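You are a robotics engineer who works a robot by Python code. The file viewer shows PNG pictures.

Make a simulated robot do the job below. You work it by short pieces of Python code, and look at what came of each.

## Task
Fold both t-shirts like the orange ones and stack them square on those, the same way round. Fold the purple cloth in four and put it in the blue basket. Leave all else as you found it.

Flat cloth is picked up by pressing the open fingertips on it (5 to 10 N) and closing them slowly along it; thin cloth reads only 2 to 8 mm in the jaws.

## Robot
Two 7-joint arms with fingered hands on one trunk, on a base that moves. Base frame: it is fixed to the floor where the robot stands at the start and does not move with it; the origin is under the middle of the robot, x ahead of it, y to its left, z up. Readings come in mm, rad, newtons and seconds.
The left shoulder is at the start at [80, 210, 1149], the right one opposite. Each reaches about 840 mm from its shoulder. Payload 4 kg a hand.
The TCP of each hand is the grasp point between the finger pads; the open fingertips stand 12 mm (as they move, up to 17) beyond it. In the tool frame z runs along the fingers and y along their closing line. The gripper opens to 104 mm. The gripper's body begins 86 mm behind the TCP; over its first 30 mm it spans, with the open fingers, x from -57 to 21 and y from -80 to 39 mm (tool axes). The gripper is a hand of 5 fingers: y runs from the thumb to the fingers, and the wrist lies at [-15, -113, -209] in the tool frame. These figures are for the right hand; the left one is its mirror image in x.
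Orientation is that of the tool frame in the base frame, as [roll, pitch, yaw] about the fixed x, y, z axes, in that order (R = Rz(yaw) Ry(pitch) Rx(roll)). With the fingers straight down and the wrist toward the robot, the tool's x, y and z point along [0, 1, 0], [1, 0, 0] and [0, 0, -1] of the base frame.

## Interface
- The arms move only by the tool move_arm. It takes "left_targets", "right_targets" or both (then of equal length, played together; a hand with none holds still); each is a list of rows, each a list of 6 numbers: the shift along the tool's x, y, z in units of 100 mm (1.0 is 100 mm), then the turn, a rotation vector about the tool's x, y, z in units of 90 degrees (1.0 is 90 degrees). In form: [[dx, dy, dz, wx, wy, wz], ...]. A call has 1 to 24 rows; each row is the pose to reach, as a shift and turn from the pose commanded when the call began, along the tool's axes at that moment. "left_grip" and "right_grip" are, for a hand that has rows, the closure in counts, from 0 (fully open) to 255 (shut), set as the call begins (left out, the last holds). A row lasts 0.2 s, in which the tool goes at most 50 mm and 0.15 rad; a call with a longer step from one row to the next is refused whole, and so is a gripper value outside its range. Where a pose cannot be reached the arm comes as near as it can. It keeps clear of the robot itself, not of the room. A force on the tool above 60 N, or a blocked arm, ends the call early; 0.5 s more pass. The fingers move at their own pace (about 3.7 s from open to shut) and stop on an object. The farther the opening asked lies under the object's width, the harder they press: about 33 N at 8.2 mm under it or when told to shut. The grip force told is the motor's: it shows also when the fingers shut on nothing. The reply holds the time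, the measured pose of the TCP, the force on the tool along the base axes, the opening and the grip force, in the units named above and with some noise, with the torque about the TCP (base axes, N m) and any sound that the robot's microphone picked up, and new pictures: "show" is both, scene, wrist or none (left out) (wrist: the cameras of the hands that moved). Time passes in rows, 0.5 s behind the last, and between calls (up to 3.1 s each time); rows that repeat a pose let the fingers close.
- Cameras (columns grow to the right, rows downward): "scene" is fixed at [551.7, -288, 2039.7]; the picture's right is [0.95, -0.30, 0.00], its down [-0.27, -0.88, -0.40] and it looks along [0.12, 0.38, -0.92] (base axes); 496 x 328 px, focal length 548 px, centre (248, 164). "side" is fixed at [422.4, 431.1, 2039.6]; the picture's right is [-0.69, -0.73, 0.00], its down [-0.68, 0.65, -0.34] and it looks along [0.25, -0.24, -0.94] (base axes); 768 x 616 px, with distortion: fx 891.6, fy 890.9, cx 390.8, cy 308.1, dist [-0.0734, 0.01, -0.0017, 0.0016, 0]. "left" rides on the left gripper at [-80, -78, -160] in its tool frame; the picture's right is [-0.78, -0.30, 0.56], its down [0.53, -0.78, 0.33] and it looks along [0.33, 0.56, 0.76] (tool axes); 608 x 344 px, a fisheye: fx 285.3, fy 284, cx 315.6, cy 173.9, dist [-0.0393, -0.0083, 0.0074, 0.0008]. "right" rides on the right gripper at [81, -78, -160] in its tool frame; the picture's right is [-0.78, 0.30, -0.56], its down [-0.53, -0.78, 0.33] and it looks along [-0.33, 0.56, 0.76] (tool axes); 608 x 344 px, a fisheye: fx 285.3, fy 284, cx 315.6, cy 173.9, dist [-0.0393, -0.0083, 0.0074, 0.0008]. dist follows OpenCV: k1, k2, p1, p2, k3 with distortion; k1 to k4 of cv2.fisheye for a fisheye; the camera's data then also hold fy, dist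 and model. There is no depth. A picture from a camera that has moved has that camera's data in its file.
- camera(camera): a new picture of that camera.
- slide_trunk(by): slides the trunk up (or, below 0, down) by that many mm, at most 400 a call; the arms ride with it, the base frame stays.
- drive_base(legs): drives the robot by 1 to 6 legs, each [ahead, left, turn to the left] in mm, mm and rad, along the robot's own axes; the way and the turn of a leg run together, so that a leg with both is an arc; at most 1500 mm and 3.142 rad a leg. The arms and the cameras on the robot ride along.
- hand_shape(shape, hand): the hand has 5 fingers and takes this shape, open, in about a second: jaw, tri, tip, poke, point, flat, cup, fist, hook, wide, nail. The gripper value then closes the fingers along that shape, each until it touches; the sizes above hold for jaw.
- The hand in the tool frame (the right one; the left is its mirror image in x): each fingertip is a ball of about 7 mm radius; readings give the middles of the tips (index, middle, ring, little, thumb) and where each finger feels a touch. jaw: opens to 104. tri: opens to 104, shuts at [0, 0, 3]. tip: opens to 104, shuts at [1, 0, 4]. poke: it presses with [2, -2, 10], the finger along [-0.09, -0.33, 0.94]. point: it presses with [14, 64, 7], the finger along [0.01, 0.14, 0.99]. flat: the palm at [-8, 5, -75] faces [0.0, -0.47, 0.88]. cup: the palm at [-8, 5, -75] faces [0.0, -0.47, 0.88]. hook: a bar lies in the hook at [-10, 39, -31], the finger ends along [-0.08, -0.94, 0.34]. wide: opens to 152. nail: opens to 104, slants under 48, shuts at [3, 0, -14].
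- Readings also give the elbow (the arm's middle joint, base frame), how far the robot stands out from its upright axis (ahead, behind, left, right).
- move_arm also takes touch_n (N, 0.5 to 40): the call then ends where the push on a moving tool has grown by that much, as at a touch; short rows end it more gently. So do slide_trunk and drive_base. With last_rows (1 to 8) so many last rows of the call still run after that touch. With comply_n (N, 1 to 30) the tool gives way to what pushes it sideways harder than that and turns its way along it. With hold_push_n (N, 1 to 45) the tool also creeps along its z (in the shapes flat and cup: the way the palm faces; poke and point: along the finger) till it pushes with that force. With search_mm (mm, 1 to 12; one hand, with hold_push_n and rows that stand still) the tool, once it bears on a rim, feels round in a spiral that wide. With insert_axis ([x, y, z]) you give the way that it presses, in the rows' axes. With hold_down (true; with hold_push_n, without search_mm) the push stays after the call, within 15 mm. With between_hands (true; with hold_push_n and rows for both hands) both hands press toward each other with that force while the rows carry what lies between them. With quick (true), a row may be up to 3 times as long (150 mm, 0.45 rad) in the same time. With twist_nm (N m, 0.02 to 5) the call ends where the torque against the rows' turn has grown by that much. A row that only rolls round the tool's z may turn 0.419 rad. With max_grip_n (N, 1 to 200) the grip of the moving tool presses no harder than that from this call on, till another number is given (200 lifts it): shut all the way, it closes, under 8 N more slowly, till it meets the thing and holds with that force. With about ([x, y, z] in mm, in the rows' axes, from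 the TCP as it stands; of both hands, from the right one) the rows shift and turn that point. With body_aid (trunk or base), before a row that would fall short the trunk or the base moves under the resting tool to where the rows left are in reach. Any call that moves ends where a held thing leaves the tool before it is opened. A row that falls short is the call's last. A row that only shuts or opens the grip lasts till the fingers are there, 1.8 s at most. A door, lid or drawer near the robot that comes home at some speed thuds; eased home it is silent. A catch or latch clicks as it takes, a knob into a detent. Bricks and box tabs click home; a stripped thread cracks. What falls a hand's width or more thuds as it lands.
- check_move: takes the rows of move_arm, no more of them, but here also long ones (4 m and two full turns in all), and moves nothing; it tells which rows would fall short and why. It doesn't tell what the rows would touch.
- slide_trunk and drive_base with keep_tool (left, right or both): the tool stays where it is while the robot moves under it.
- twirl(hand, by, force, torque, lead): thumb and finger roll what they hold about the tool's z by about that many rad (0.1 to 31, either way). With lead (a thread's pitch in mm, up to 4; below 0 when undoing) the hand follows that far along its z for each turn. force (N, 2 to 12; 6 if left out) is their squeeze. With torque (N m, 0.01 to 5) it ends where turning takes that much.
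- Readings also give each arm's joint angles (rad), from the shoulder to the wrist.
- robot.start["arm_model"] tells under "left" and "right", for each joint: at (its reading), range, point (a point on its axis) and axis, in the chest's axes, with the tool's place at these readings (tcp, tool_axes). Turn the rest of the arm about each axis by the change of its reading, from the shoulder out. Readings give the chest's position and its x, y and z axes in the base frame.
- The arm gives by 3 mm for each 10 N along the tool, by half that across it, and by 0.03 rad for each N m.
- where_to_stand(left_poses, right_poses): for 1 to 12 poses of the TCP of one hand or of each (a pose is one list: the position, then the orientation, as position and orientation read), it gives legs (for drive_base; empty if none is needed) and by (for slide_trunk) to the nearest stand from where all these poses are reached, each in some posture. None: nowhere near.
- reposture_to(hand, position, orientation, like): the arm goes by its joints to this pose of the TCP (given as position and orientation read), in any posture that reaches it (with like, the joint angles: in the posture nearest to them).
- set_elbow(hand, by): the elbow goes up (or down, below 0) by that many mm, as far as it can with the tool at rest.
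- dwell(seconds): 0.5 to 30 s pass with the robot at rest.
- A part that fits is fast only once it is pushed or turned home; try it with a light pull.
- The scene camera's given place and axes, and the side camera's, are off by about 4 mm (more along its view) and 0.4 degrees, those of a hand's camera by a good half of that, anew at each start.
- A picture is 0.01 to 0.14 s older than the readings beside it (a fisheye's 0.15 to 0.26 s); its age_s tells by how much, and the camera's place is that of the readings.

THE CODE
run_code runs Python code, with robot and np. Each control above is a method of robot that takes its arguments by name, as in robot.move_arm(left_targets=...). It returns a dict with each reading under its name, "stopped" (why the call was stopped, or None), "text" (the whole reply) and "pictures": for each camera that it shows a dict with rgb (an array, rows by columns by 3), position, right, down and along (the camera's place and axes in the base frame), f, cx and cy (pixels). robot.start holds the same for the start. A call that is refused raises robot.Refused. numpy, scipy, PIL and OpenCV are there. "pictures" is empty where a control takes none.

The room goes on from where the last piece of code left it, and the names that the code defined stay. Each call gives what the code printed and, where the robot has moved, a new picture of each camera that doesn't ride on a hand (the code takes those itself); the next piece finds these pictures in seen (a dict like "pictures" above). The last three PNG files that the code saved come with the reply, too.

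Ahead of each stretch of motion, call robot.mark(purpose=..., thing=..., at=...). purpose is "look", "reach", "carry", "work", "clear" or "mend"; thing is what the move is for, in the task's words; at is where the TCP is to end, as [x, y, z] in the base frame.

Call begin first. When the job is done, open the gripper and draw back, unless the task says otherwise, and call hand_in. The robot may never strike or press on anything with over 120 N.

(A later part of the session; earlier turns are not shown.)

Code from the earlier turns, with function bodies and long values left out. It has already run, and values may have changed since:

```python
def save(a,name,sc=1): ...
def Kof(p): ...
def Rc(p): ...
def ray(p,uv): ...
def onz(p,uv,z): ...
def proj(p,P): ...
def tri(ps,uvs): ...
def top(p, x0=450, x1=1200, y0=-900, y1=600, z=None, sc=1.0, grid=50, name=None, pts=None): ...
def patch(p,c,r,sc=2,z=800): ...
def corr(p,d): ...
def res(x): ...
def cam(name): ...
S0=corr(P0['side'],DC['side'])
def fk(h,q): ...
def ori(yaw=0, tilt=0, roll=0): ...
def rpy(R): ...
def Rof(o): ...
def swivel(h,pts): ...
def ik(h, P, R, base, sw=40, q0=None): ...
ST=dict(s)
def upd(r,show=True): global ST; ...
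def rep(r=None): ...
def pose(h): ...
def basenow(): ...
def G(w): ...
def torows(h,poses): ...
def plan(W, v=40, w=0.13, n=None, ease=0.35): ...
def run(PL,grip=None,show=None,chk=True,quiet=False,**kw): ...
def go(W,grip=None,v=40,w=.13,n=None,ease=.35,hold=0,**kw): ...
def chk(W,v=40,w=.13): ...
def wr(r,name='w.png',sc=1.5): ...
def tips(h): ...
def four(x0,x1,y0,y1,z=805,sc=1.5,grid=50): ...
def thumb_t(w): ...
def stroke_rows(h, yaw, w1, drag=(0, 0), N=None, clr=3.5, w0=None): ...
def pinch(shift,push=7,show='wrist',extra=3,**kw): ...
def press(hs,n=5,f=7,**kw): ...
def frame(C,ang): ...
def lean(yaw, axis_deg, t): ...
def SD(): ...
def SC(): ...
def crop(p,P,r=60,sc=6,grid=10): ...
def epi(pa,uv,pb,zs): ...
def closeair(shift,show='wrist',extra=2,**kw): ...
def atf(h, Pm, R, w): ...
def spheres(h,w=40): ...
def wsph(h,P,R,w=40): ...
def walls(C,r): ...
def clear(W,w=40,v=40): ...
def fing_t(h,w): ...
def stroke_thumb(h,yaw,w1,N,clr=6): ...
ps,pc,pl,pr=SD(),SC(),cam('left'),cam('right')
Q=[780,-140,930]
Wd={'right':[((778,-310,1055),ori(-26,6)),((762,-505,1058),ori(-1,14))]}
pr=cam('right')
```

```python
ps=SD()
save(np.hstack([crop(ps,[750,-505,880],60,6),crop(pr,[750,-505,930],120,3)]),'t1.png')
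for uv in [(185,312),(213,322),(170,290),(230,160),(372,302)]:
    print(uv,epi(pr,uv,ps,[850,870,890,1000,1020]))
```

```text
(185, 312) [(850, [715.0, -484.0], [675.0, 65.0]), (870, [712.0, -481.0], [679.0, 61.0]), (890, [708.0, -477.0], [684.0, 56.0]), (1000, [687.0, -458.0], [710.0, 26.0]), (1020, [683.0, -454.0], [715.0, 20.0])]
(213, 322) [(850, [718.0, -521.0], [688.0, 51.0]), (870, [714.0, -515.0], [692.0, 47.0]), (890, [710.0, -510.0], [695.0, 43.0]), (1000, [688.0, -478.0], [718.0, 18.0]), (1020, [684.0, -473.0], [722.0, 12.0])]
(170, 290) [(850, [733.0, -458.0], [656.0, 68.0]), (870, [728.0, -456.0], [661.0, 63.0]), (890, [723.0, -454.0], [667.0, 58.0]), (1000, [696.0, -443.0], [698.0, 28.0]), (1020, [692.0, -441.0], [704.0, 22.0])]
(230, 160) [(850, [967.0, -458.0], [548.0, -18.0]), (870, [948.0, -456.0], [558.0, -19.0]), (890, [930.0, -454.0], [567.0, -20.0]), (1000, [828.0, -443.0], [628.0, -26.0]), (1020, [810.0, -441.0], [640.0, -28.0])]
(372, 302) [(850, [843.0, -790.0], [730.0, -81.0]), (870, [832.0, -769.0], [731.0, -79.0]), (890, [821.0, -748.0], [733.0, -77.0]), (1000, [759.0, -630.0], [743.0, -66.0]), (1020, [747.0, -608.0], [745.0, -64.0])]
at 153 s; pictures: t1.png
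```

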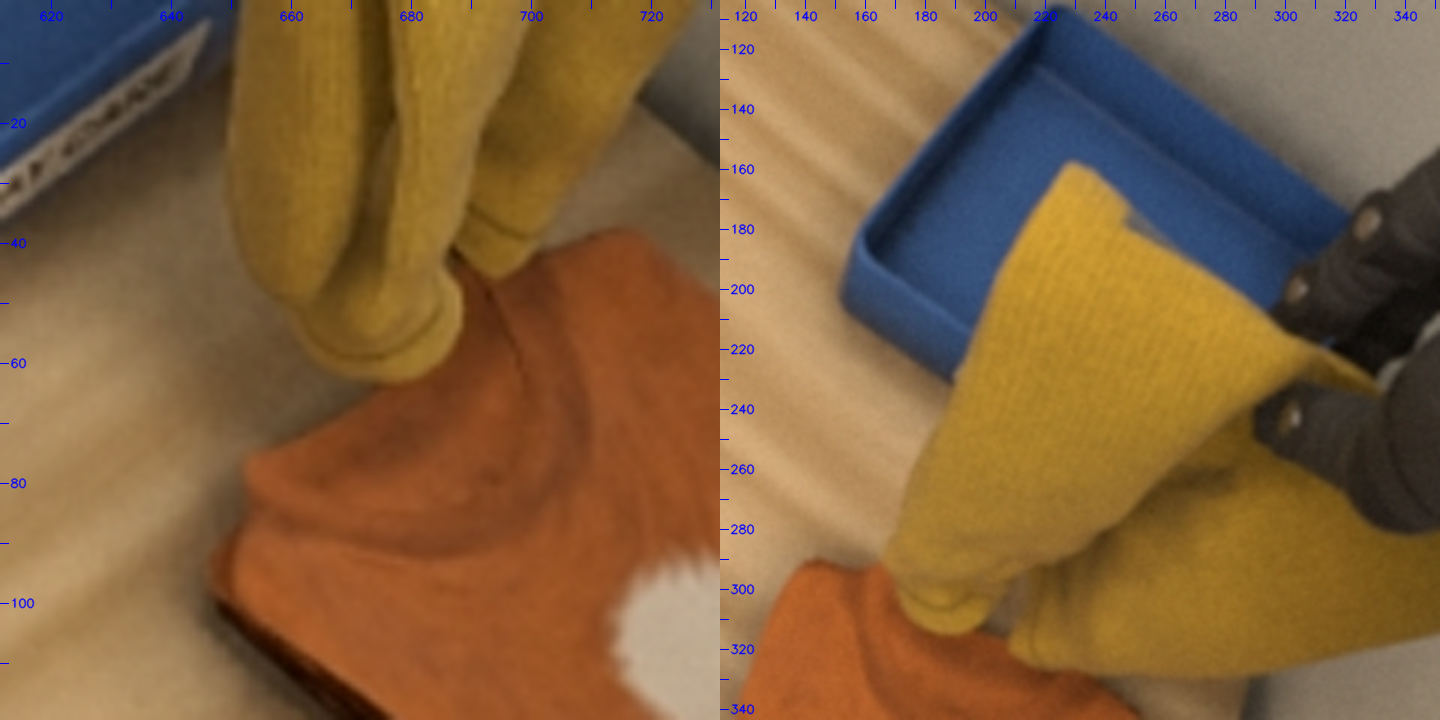

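```python
Wd={'right':[((790,-508,1035),ori(2,18)),((765,-509,1012),ori(2,20)),((700,-509,1005),ori(2,26)),((637,-509,980),ori(2,34)),((590,-509,935),ori(2,42))]}
chk(Wd);clear(Wd,10)
r=go(Wd,v=20,show='wrist');wr(r,sc=2)
```

```text
7 every row is in reach
right fingertips at the last pose, as now bent (base frame): [[596.0, -500.0, 935.0], [597.0, -518.0, 935.0], [591.0, -537.0, 936.0], [584.0, -552.0, 947.0], [583.0, -508.0, 926.0]]
hand-hand [686, 674, 659, 646, 637, 633, 633] walls b/l/r [275. 180.  47.]
t 156.4 stopped None base [-8.9, -131.3, -0.002] chest [-5.6, -134.3, 1228.6]
  l [394.3, 254.4, 965.0] F [-0.5, 2.6, 1.0] w 60.1 g 0.1 el [120.0, 210.0, 964.0] q [1.17, 0.56, -0.44, 1.8, 0.91, -1.9, -0.8]
  r [589.8, -509.2, 935.4] F [1.0, -0.1, -0.1] w 0.0 g 21.9 el [210.0, -278.0, 970.0] q [-0.32, 0.55, 1.31, 1.52, 0.77, -1.06, -1.35]
   {"right joints allow a turn about the tool's z of": [1.92, -3.316]}
at 157 s; pictures: scene, side, w.png
```

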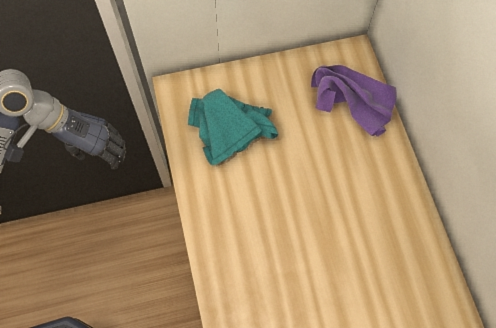

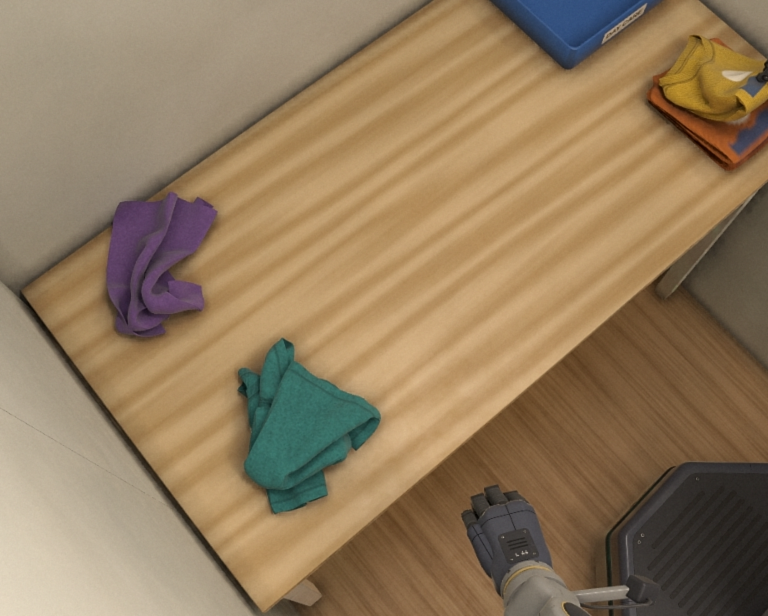

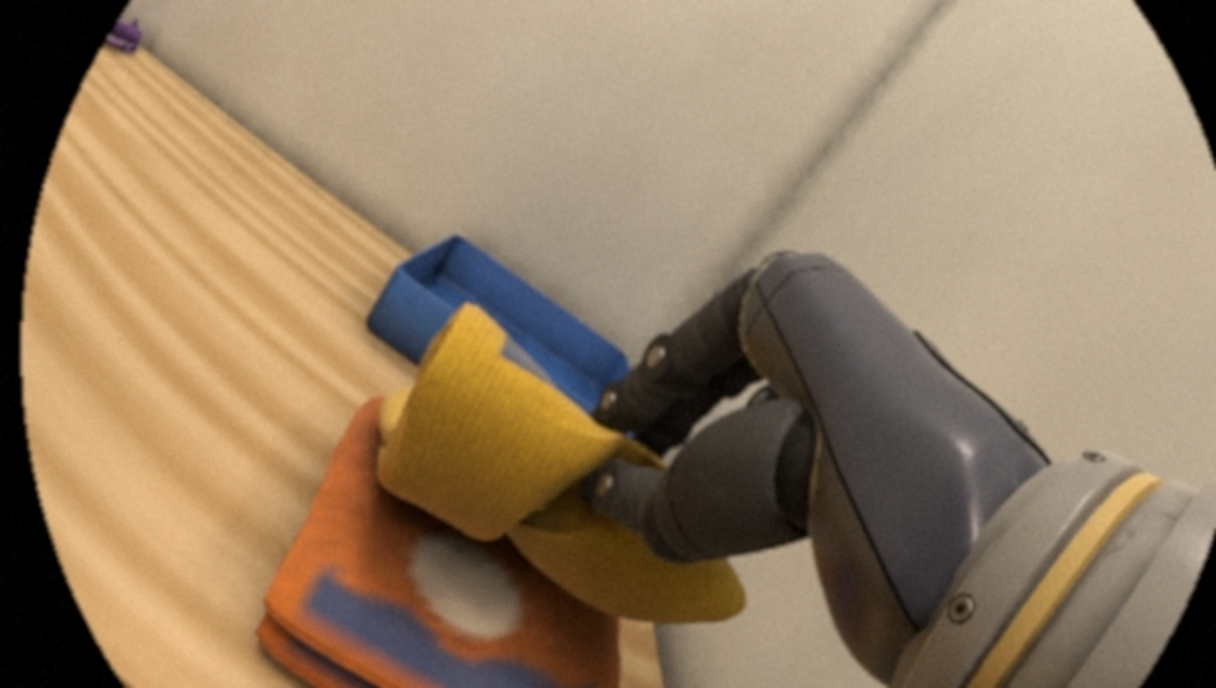

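```python
ps,pr=SD(),cam('right')
a=top(ps,480,800,-680,-360,z=835,sc=2.5,grid=20);b=top(pr,480,800,-680,-360,z=822,sc=2.5,grid=20);save(np.hstack([a,b]),'t1.png')
save(crop(ps,[650,-505,850],80,6),'t2.png')
print(tri([S0,pr],[proj(S0,[542,-449,800])[0],(133,300)]),tri([S0,pr],[proj(S0,[548,-465,800])[0],(152,304)]))
```

```text
(array([ 540.639, -426.895,  834.546]), [2.7420457048792928, 2.7420457048792874]) (array([ 545.664, -440.284,  836.92 ]), [2.099389426942602, 2.099389426942583])
at 160 s; pictures: t1.png, t2.png
```

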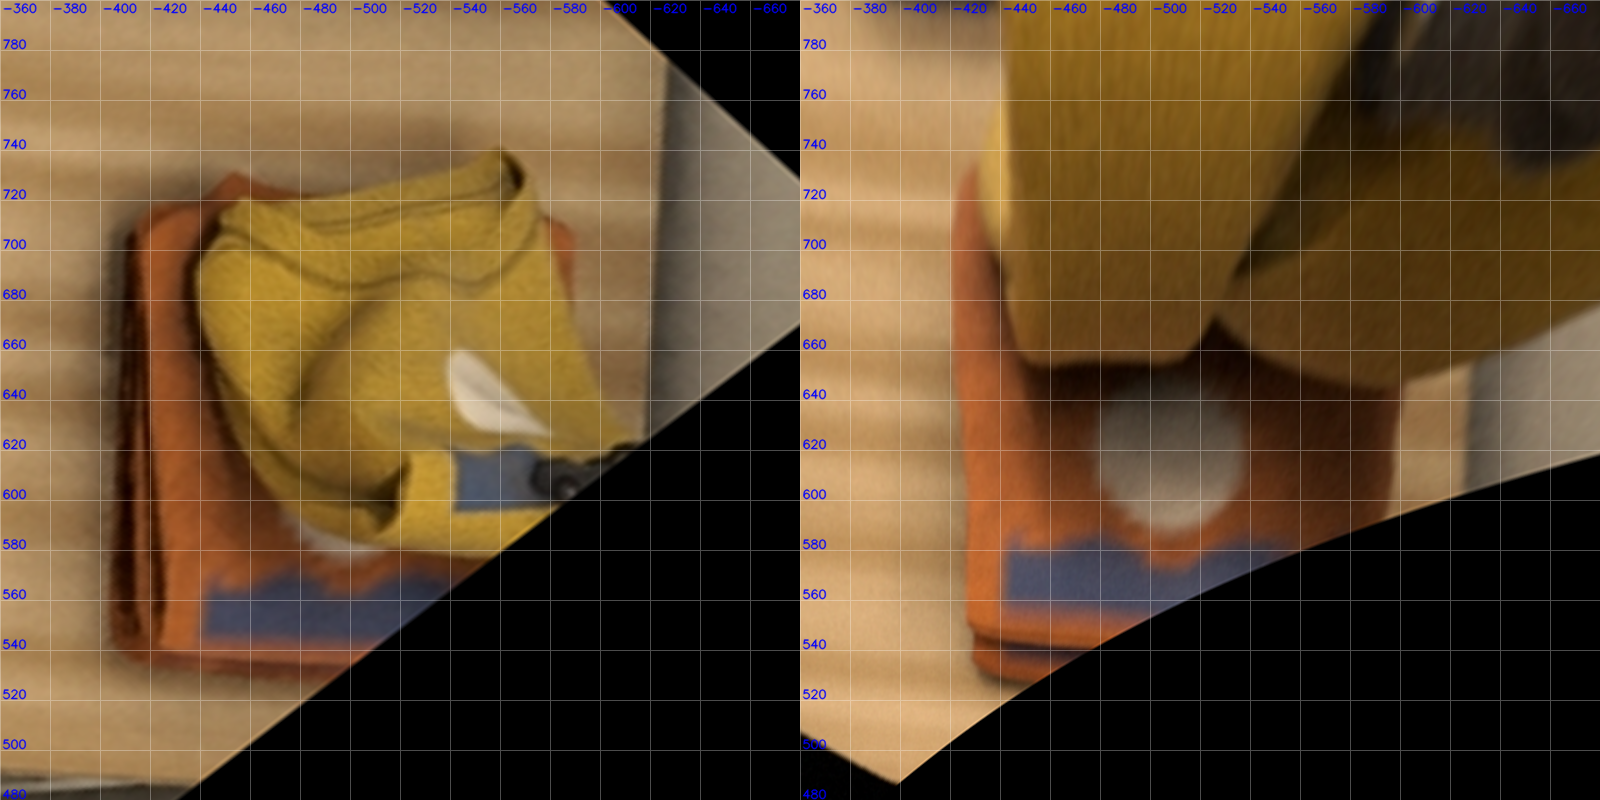

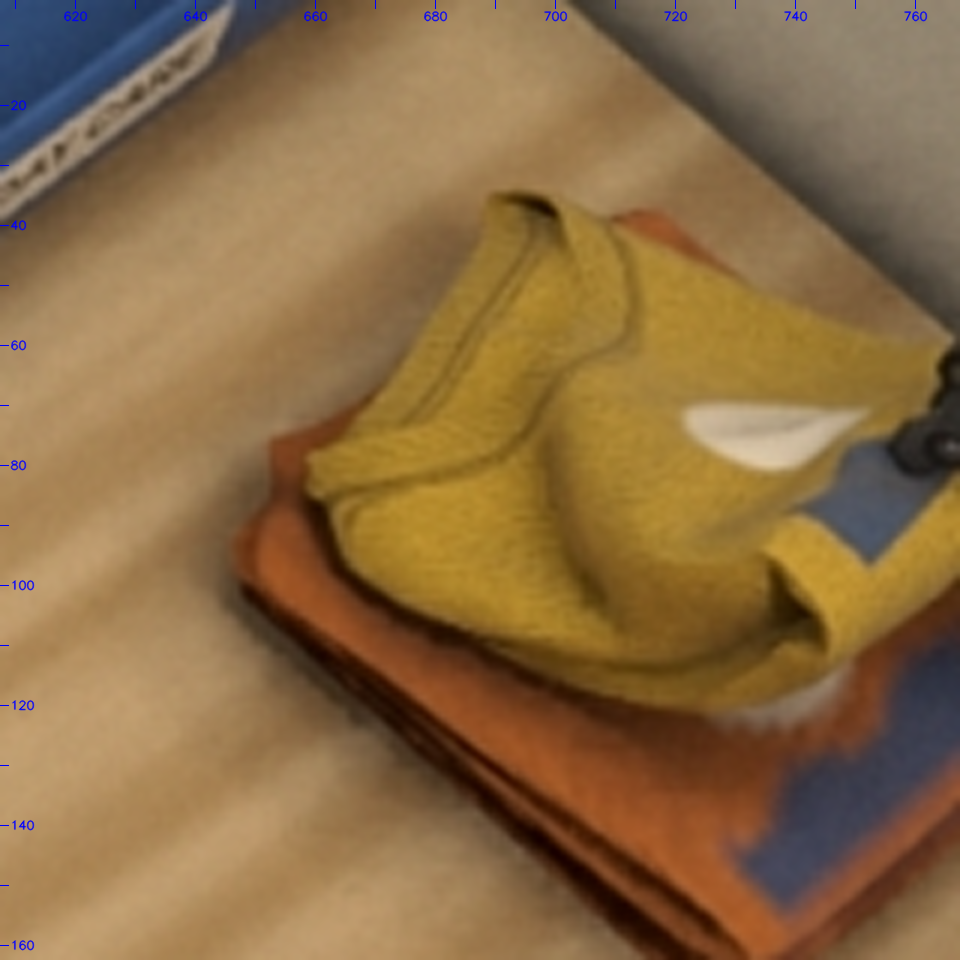

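```python
Wd={'right':[((562,-505,900),ori(2,48)),((547,-502,862),ori(2,54))]}
chk(Wd);clear(Wd,10)
r=go(Wd,v=16,show='wrist');wr(r,sc=2)
ps,pr=SD(),cam('right')
a=top(ps,480,800,-680,-360,z=850,sc=2.5,grid=20);save(a,'t1.png')
```

```text
3 every row is in reach
right fingertips at the last pose, as now bent (base frame): [[554.0, -493.0, 864.0], [554.0, -511.0, 863.0], [548.0, -530.0, 862.0], [539.0, -545.0, 872.0], [543.0, -501.0, 852.0]]
hand-hand [632, 633, 636] walls b/l/r [500. 180.  48.]
t 161.1 stopped None base [-8.9, -131.3, -0.002] chest [-5.9, -134.0, 1228.6]
  l [394.3, 254.7, 965.0] F [0.0, 2.6, 1.0] w 60.1 g 0.1 el [120.0, 210.0, 964.0] q [1.17, 0.56, -0.44, 1.8, 0.91, -1.9, -0.8]
  r [547.0, -501.7, 862.7] F [0.5, -0.3, 3.6] w 0.0 g 21.9 el [149.0, -276.0, 946.0] q [-0.53, 0.34, 1.59, 1.33, 1.39, -1.03, -1.87]
   {"right joints allow a turn about the tool's z of": [2.269, -5.236]}
at 162 s; pictures: scene, side, w.png, t1.png
```

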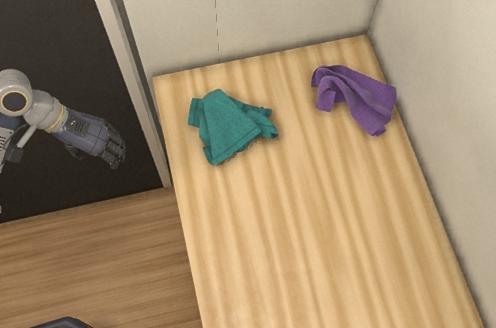

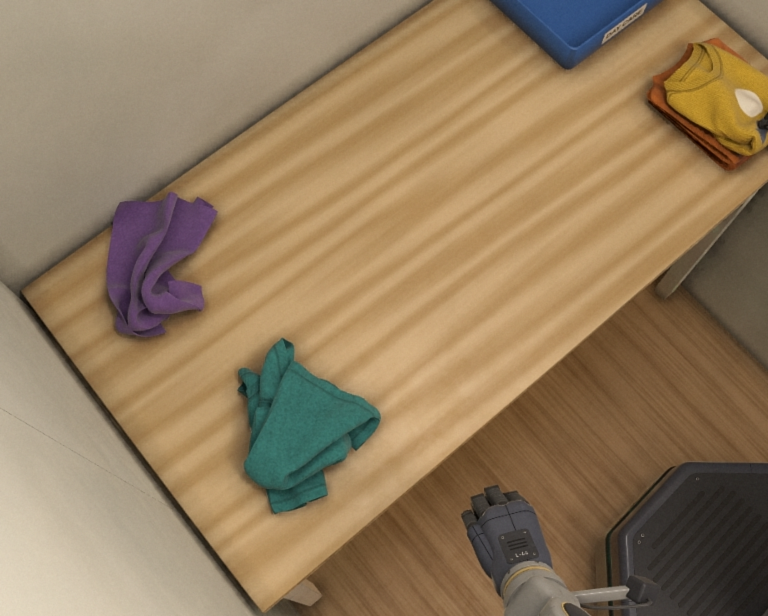

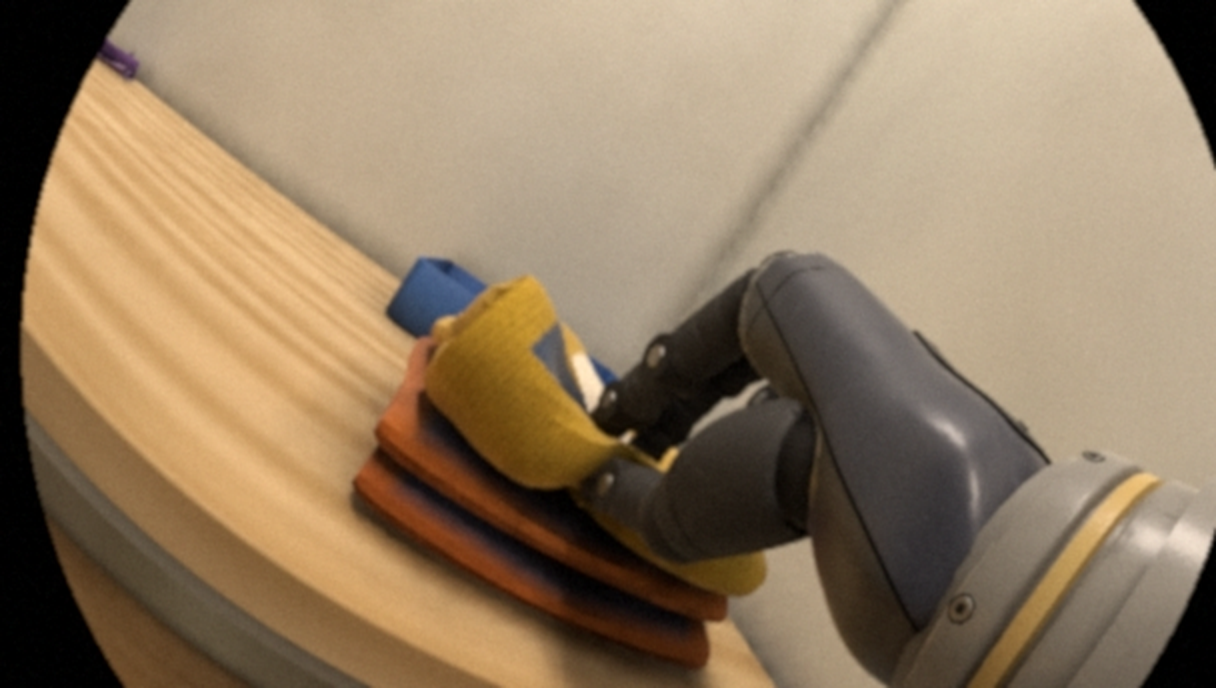

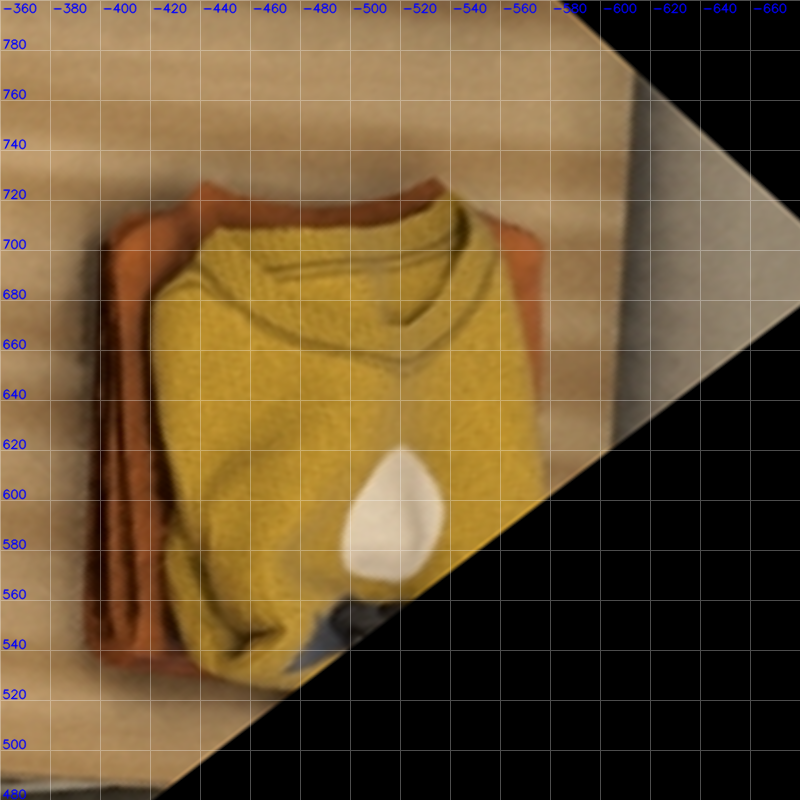

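```python
P,R=pose('right')
r=go({'right':[(P+[11,2,-1],R)]},n=3,quiet=True)
robot.mark(purpose='clear',thing='folded yellow t-shirt',at=[560,-500,960])
P,R=pose('right')
r=go({'right':[(P+[-4,0,3],R)]},grip={'right':26},n=4,quiet=True)
r=go({'right':[(P+[-35,0,8],R),(P+[-45,0,50],ori(2,40)),((600,-510,975),ori(2,0))]},v=25,show='wrist');wr(r,sc=2)
ps,pr=SD(),cam('right')
a=top(ps,480,800,-680,-360,z=855,sc=2.5,grid=20);b=top(pr,480,800,-680,-360,z=855,sc=2.5,grid=20);save(np.hstack([a,b]),'t1.png')
```

```text
t 170.6 stopped None base [-8.9, -131.3, -0.002] chest [-4.7, -134.4, 1228.0]
  l [394.4, 254.3, 964.9] F [-0.5, 2.3, 1.1] w 60.1 g 0.1 el [119.0, 210.0, 964.0] q [1.17, 0.56, -0.44, 1.8, 0.91, -1.9, -0.79]
  r [600.2, -511.0, 975.4] F [-1.3, 0.8, -0.9] w 26.3 g 0.1 el [316.0, -319.0, 1054.0] q [-0.04, 1.0, 0.84, 1.3, -0.26, -1.53, -0.79]
   {"right joints allow a turn about the tool's z of": [2.269, -1.396]}
at 171 s; pictures: scene, side, w.png, t1.png
```

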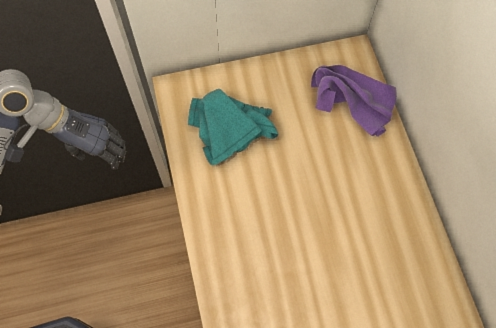

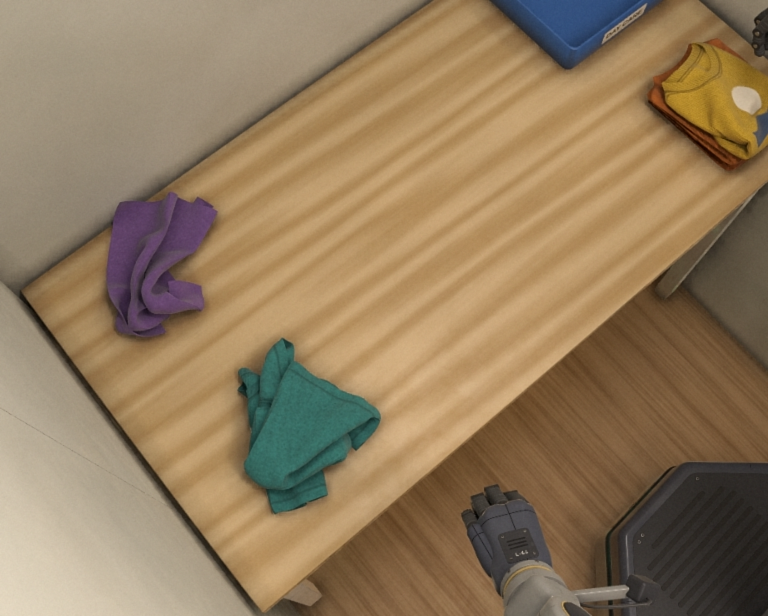

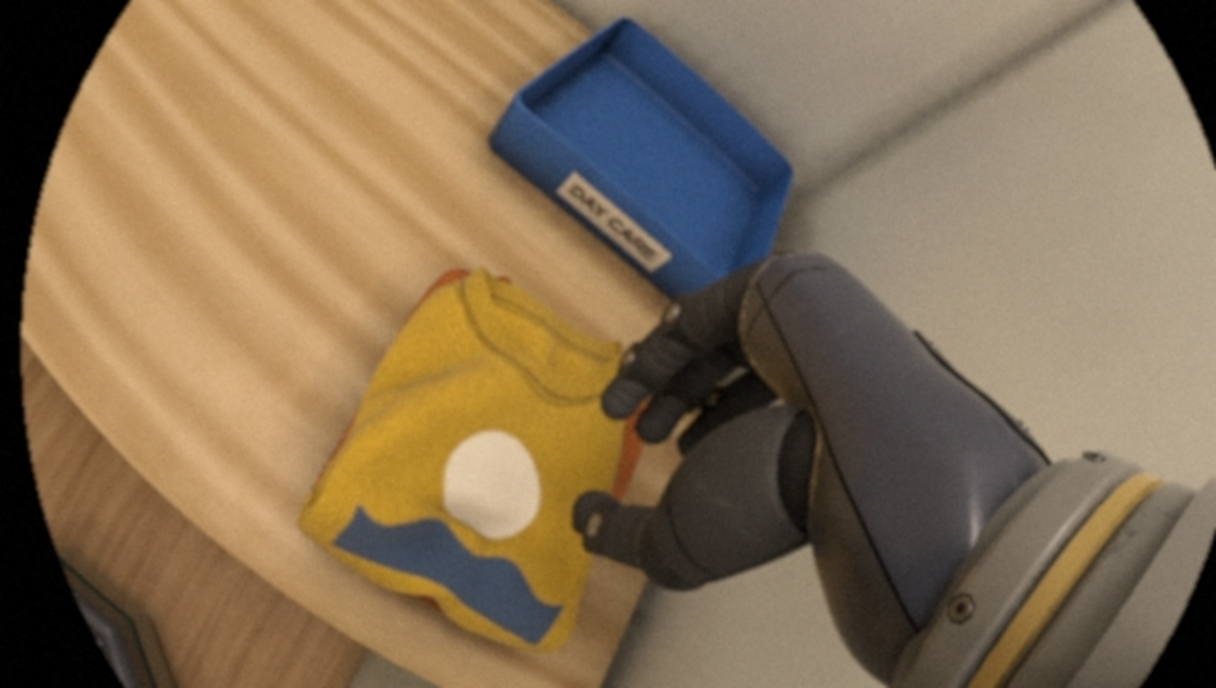

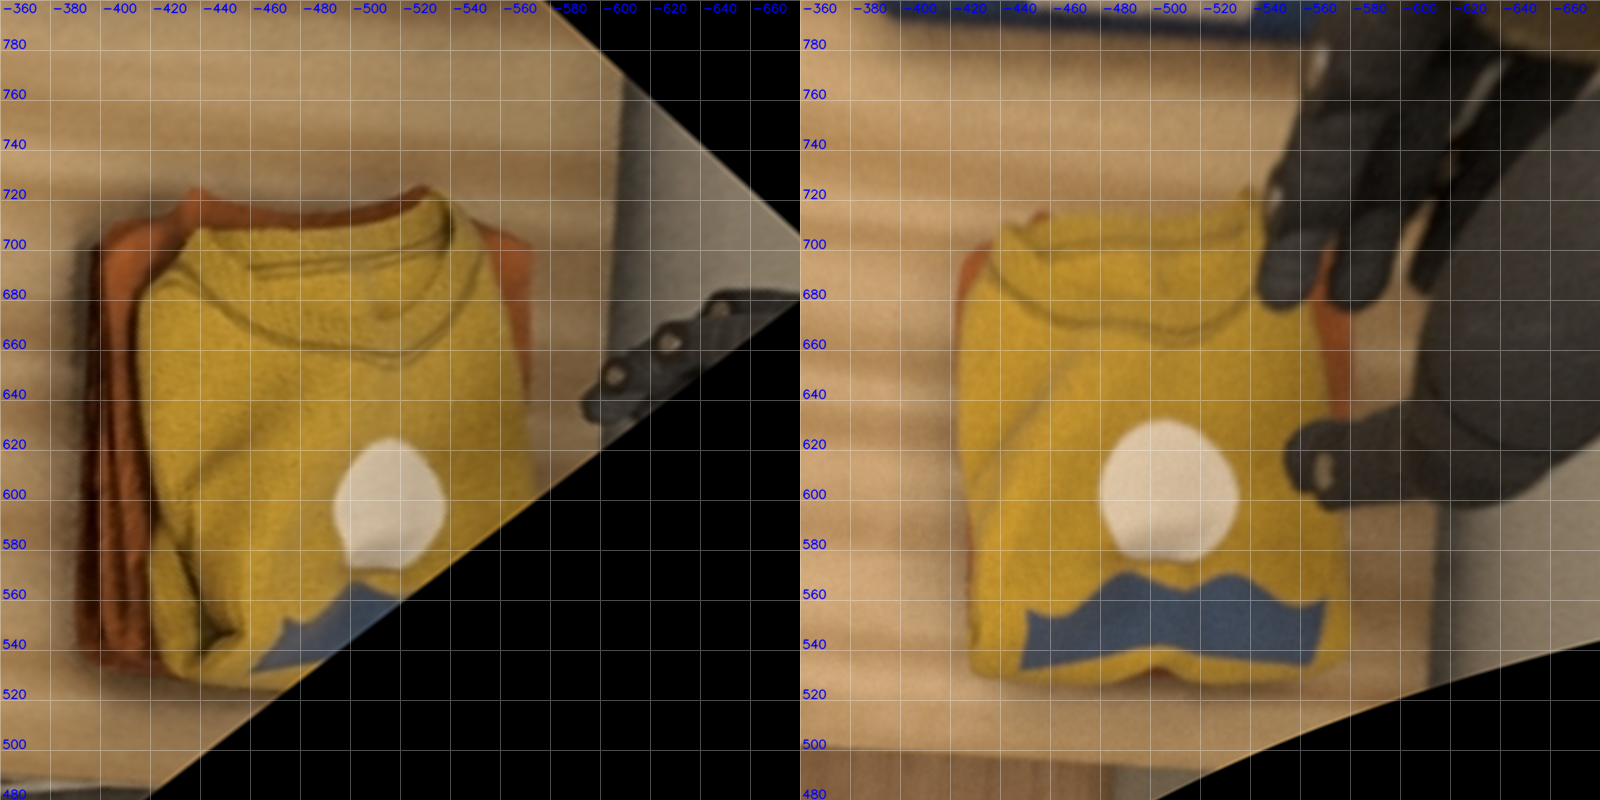

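```python
robot.mark(purpose='work',thing='folded yellow t-shirt: pat flat',at=[605,-494,790])
upd(robot.hand_shape(shape='flat',hand='right'));print(ST['right_fingertips'])
Wd={'right':[((603,-497,880),ori(0,26)),((603,-494,818),ori(0,28))]}
chk(Wd)
```

```text
t 171.5 stopped None base [-8.9, -131.3, -0.002] chest [-5.0, -134.3, 1228.1]
  l [394.3, 254.5, 965.0] F [-0.1, 2.1, 1.1] w 60.1 g 0.1 el [120.0, 210.0, 964.0] q [1.17, 0.56, -0.44, 1.8, 0.91, -1.9, -0.79]
  r [600.2, -510.2, 975.0] F [-1.2, 0.0, -0.3] w 96.1 g 0.0 el [315.0, -318.0, 1053.0] q [-0.05, 0.99, 0.84, 1.3, -0.26, -1.53, -0.79]
[[11.5, 94.7, -21.4], [-10.2, 99.6, -13.1], [-31.6, 95.0, -21.1], [-54.2, 70.2, -30.2], [44.7, 54.3, -46.7]]
6 every row is in reach
right fingertips at the last pose, as now bent (base frame): [[675.0, -483.0, 882.0], [685.0, -504.0, 877.0], [677.0, -526.0, 882.0], [651.0, -548.0, 878.0], [629.0, -449.0, 884.0]]
at 171 s; pictures: scene, side
```

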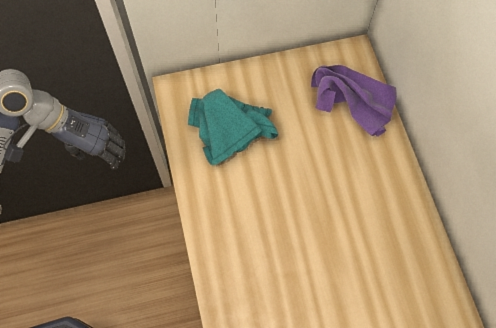

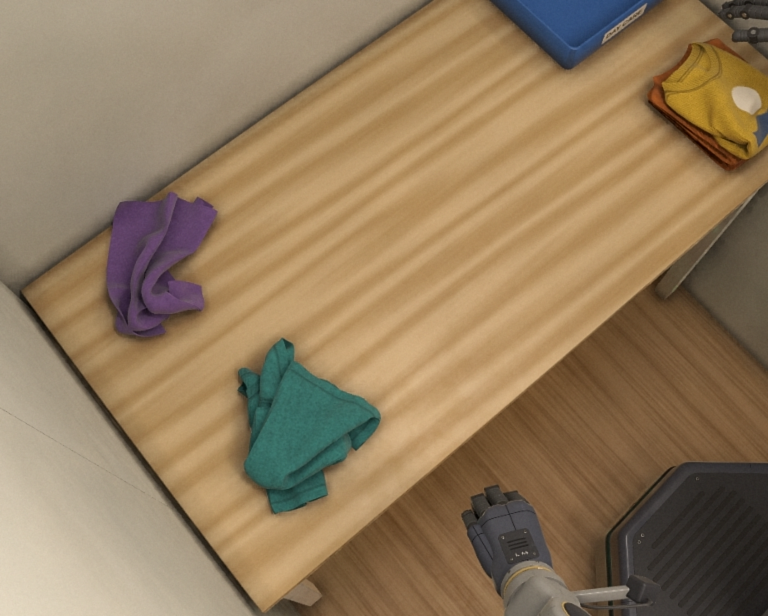

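```python
r=go({'right':[((612,-498,880),ori(0,30)),((616,-497,820),ori(0,33))]},v=30)
r=go({'right':[((616,-497,765),ori(0,33))]},v=5,ease=0,touch_n=10,show='wrist');a=r['pictures']['right']['rgb']
P,R=pose('right')
r=go({'right':[(P+[0,0,40],R),((600,-505,960),ori(0,8))]},v=30,show='wrist');save(np.hstack([a,r['pictures']['right']['rgb']]),'w.png',1.5)
ps,pr=SD(),cam('right')
a=top(ps,480,800,-680,-360,z=855,sc=2.5,grid=20);b=top(pr,480,800,-680,-360,z=855,sc=2.5,grid=20);save(np.hstack([a,b]),'t1.png')
```

```text
t 174.0 stopped None base [-8.9, -131.3, -0.002] chest [-5.5, -134.2, 1228.3]
  l [394.3, 254.5, 964.9] F [-0.1, 2.1, 1.2] w 60.1 g 0.0 el [120.0, 210.0, 964.0] q [1.17, 0.56, -0.44, 1.8, 0.91, -1.9, -0.79]
  r [616.0, -496.4, 821.1] F [-0.7, -0.3, 0.3] w 0.0 g 0.0 el [196.0, -297.0, 959.0] q [-0.23, 0.48, 1.11, 1.2, 0.77, -0.78, -1.4]
   {"right joints allow a turn about the tool's z of": [6.109, -2.443]}
t 176.2 stopped stopped in row 8 (right hand): the force on the tool changed by as much as was asked; the commanded pose now lies on the row's line, as far along as the tool got base [-8.9, -131.3, -0.002] chest [-6.4, -133.7, 1228.4]
  l [394.0, 254.8, 964.9] F [-1.0, 2.2, 0.6] w 60.1 g 0.0 el [120.0, 210.0, 964.0] q [1.17, 0.56, -0.44, 1.8, 0.91, -1.9, -0.8]
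  r [616.9, -497.0, 796.8] F [0.2, -1.4, 4.4] w 0.0 g 0.0 el [200.0, -300.0, 960.0] q [-0.2, 0.49, 1.13, 1.1, 0.84, -0.75, -1.52]
   {"right joints allow a turn about the tool's z of": [6.109, -2.269]}
t 177.9 stopped None base [-8.9, -131.3, -0.002] chest [-5.1, -134.3, 1228.2]
  l [394.4, 254.5, 965.0] F [-0.7, 1.9, -0.6] w 60.1 g 0.1 el [120.0, 210.0, 964.0] q [1.17, 0.56, -0.44, 1.8, 0.91, -1.9, -0.79]
  r [598.8, -505.2, 957.7] F [-1.1, -0.1, -1.3] w 0.0 g 0.1 el [289.0, -302.0, 1025.0] q [-0.12, 0.87, 0.91, 1.43, -0.12, -1.41, -0.8]
   {"right joints allow a turn about the tool's z of": [2.618, -1.745]}
at 178 s; pictures: scene, side, w.png, t1.png
```

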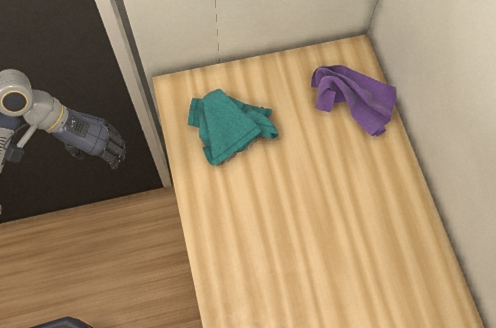

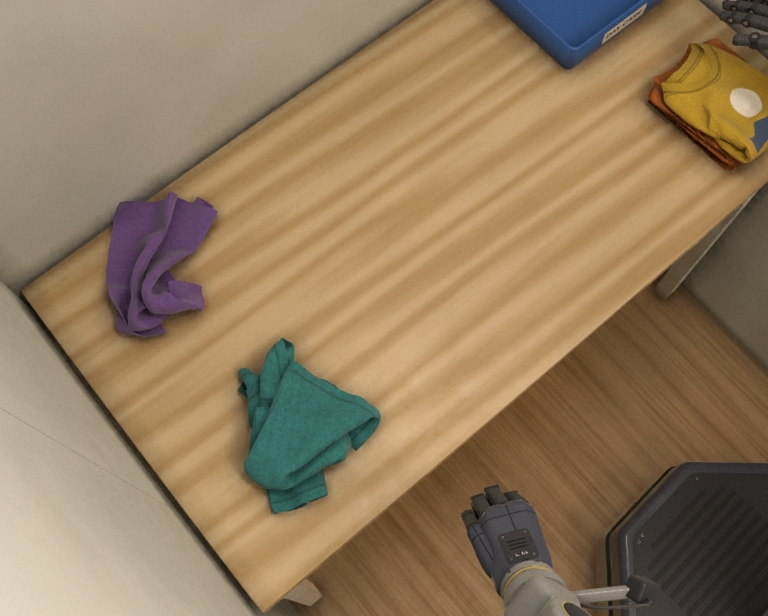

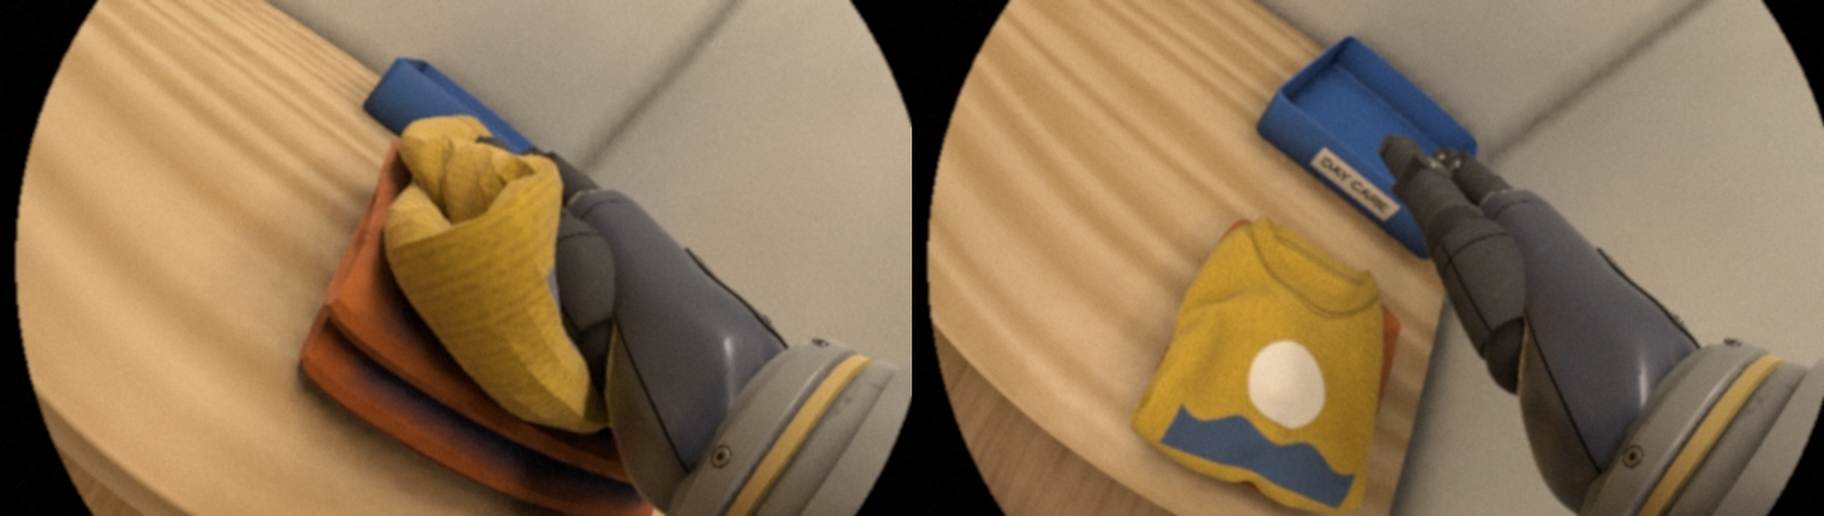

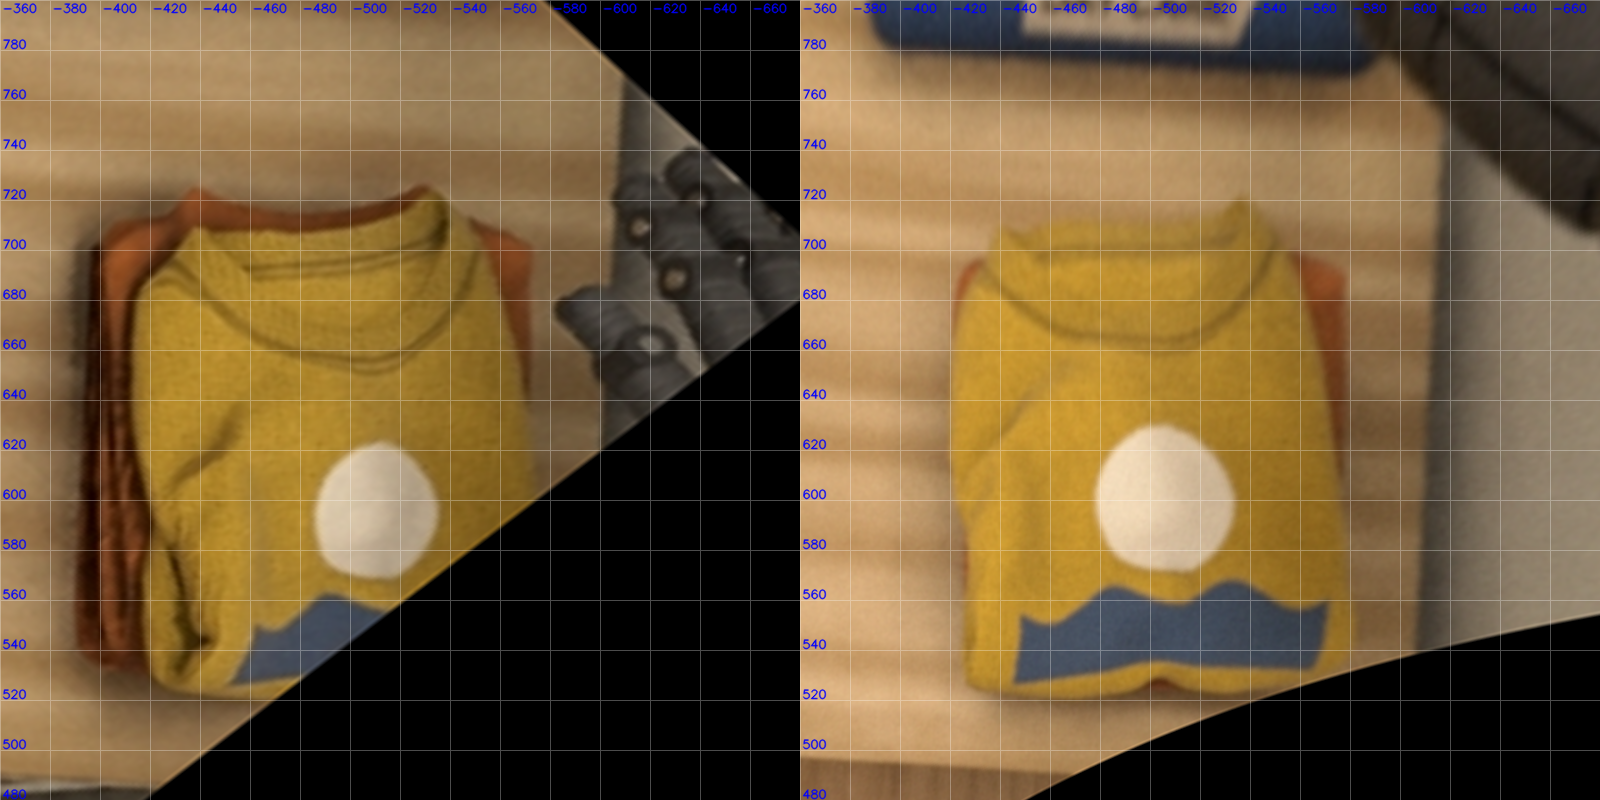

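```python
def avg(name,n=6):
    ps=[cam(name) for _ in range(n)];p=dict(ps[0]);p['rgb']=np.mean([q['rgb'].astype(np.float32) for q in ps],axis=0).round().astype(np.uint8);return p
def enh(im,g=1.6):
    return np.clip((im.astype(np.float32))*g,0,255).astype(np.uint8)
ps,pc=avg('side'),avg('scene')
save(enh(crop(ps,[710,340,830],100,6)),'t1.png');save(enh(crop(pc,[710,340,830],55,10),1.3),'t2.png')
```

```text
at 178 s; pictures: t1.png, t2.png
```

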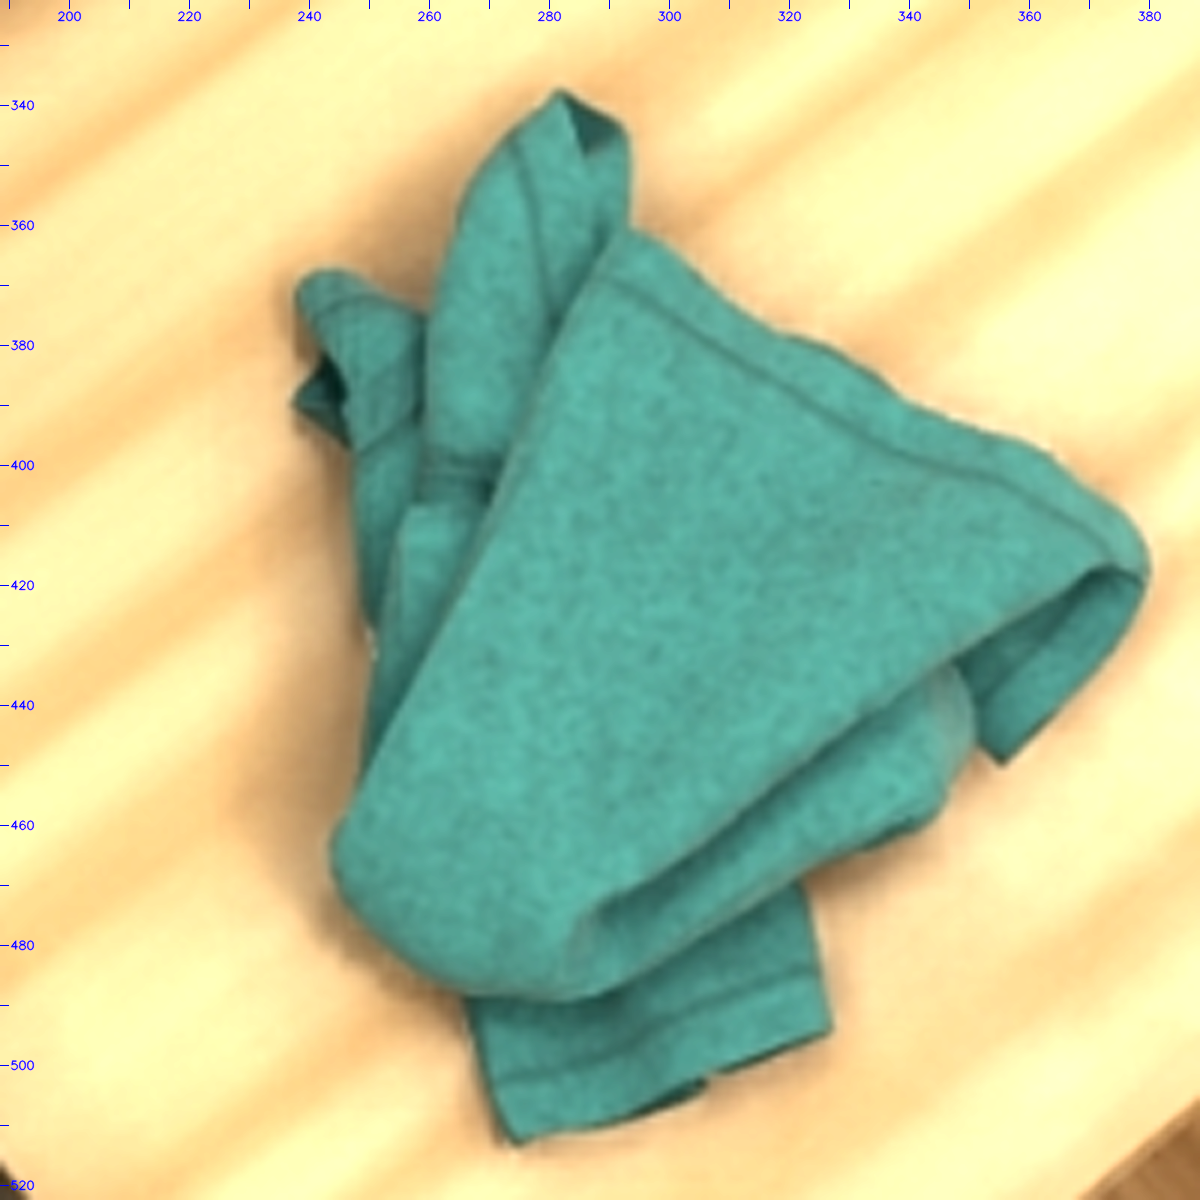

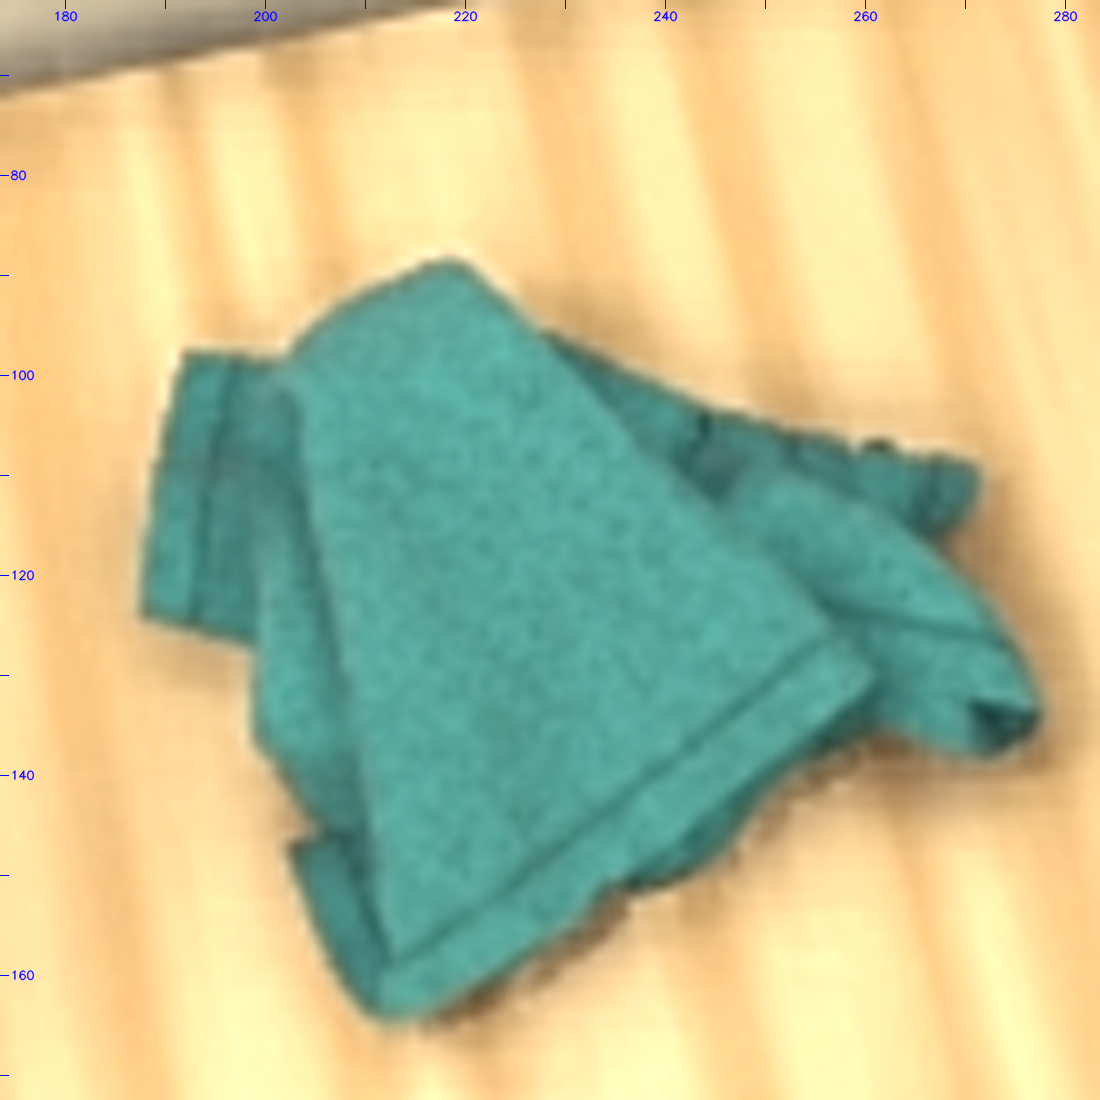

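```python
robot.mark(purpose='reach',thing='teal t-shirt hem corners',at=[640,270,900])
upd(robot.hand_shape(shape='jaw',hand='right'),False)
upd(robot.drive_base(legs=[[235,125,0]]))
for nm,a,b in [('corner1',(355,449),(202.5,147)),('bendN',(379,419),(212,164)),('bendF',(293,361),(261,130)),('slv1a',(275,513),(192,98)),('slv1b',(327,494),(187.5,123.5)),('slv2',(282,338),(277.5,134)),('loop',(246,468),(218,89))]:
    print(nm,tri([ps,pc],[a,b]))
```

```text
t 181.4 stopped None base [221.2, -7.0, 0.006] chest [225.1, -9.0, 1228.2]
  l [623.8, 380.6, 965.1] F [-0.6, 1.1, -0.2] w 60.1 g 0.0 el [349.0, 336.0, 964.0] q [1.17, 0.56, -0.44, 1.8, 0.91, -1.9, -0.79]
  r [830.0, -378.4, 957.7] F [-0.7, -0.3, 0.0] w 101.5 g 0.0 el [519.0, -176.0, 1024.0] q [-0.12, 0.87, 0.91, 1.43, -0.12, -1.4, -0.81]
corner1 (array([625.901, 296.299, 803.452]), [0.12879440637587028, 0.12879440637575712])
bendN (array([634.572, 243.254, 806.422]), [1.1368363264311343, 1.1368363264312469])
bendF (array([771.076, 279.006, 844.115]), [1.4402299599525883, 1.4402299599527038])
slv1a (array([636.046, 436.027, 809.739]), [0.47456570237376067, 0.47456570237374945])
slv1b (array([606.145, 367.302, 810.438]), [0.3571888851090695, 0.3571888851089308])
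slv2 (array([811.342, 265.228, 826.469]), [0.1326063622924146, 0.1326063622925179])
loop (array([703.452, 424.631, 839.175]), [1.0348972626377253, 1.034897262637932])
at 181 s; pictures: scene, side
```

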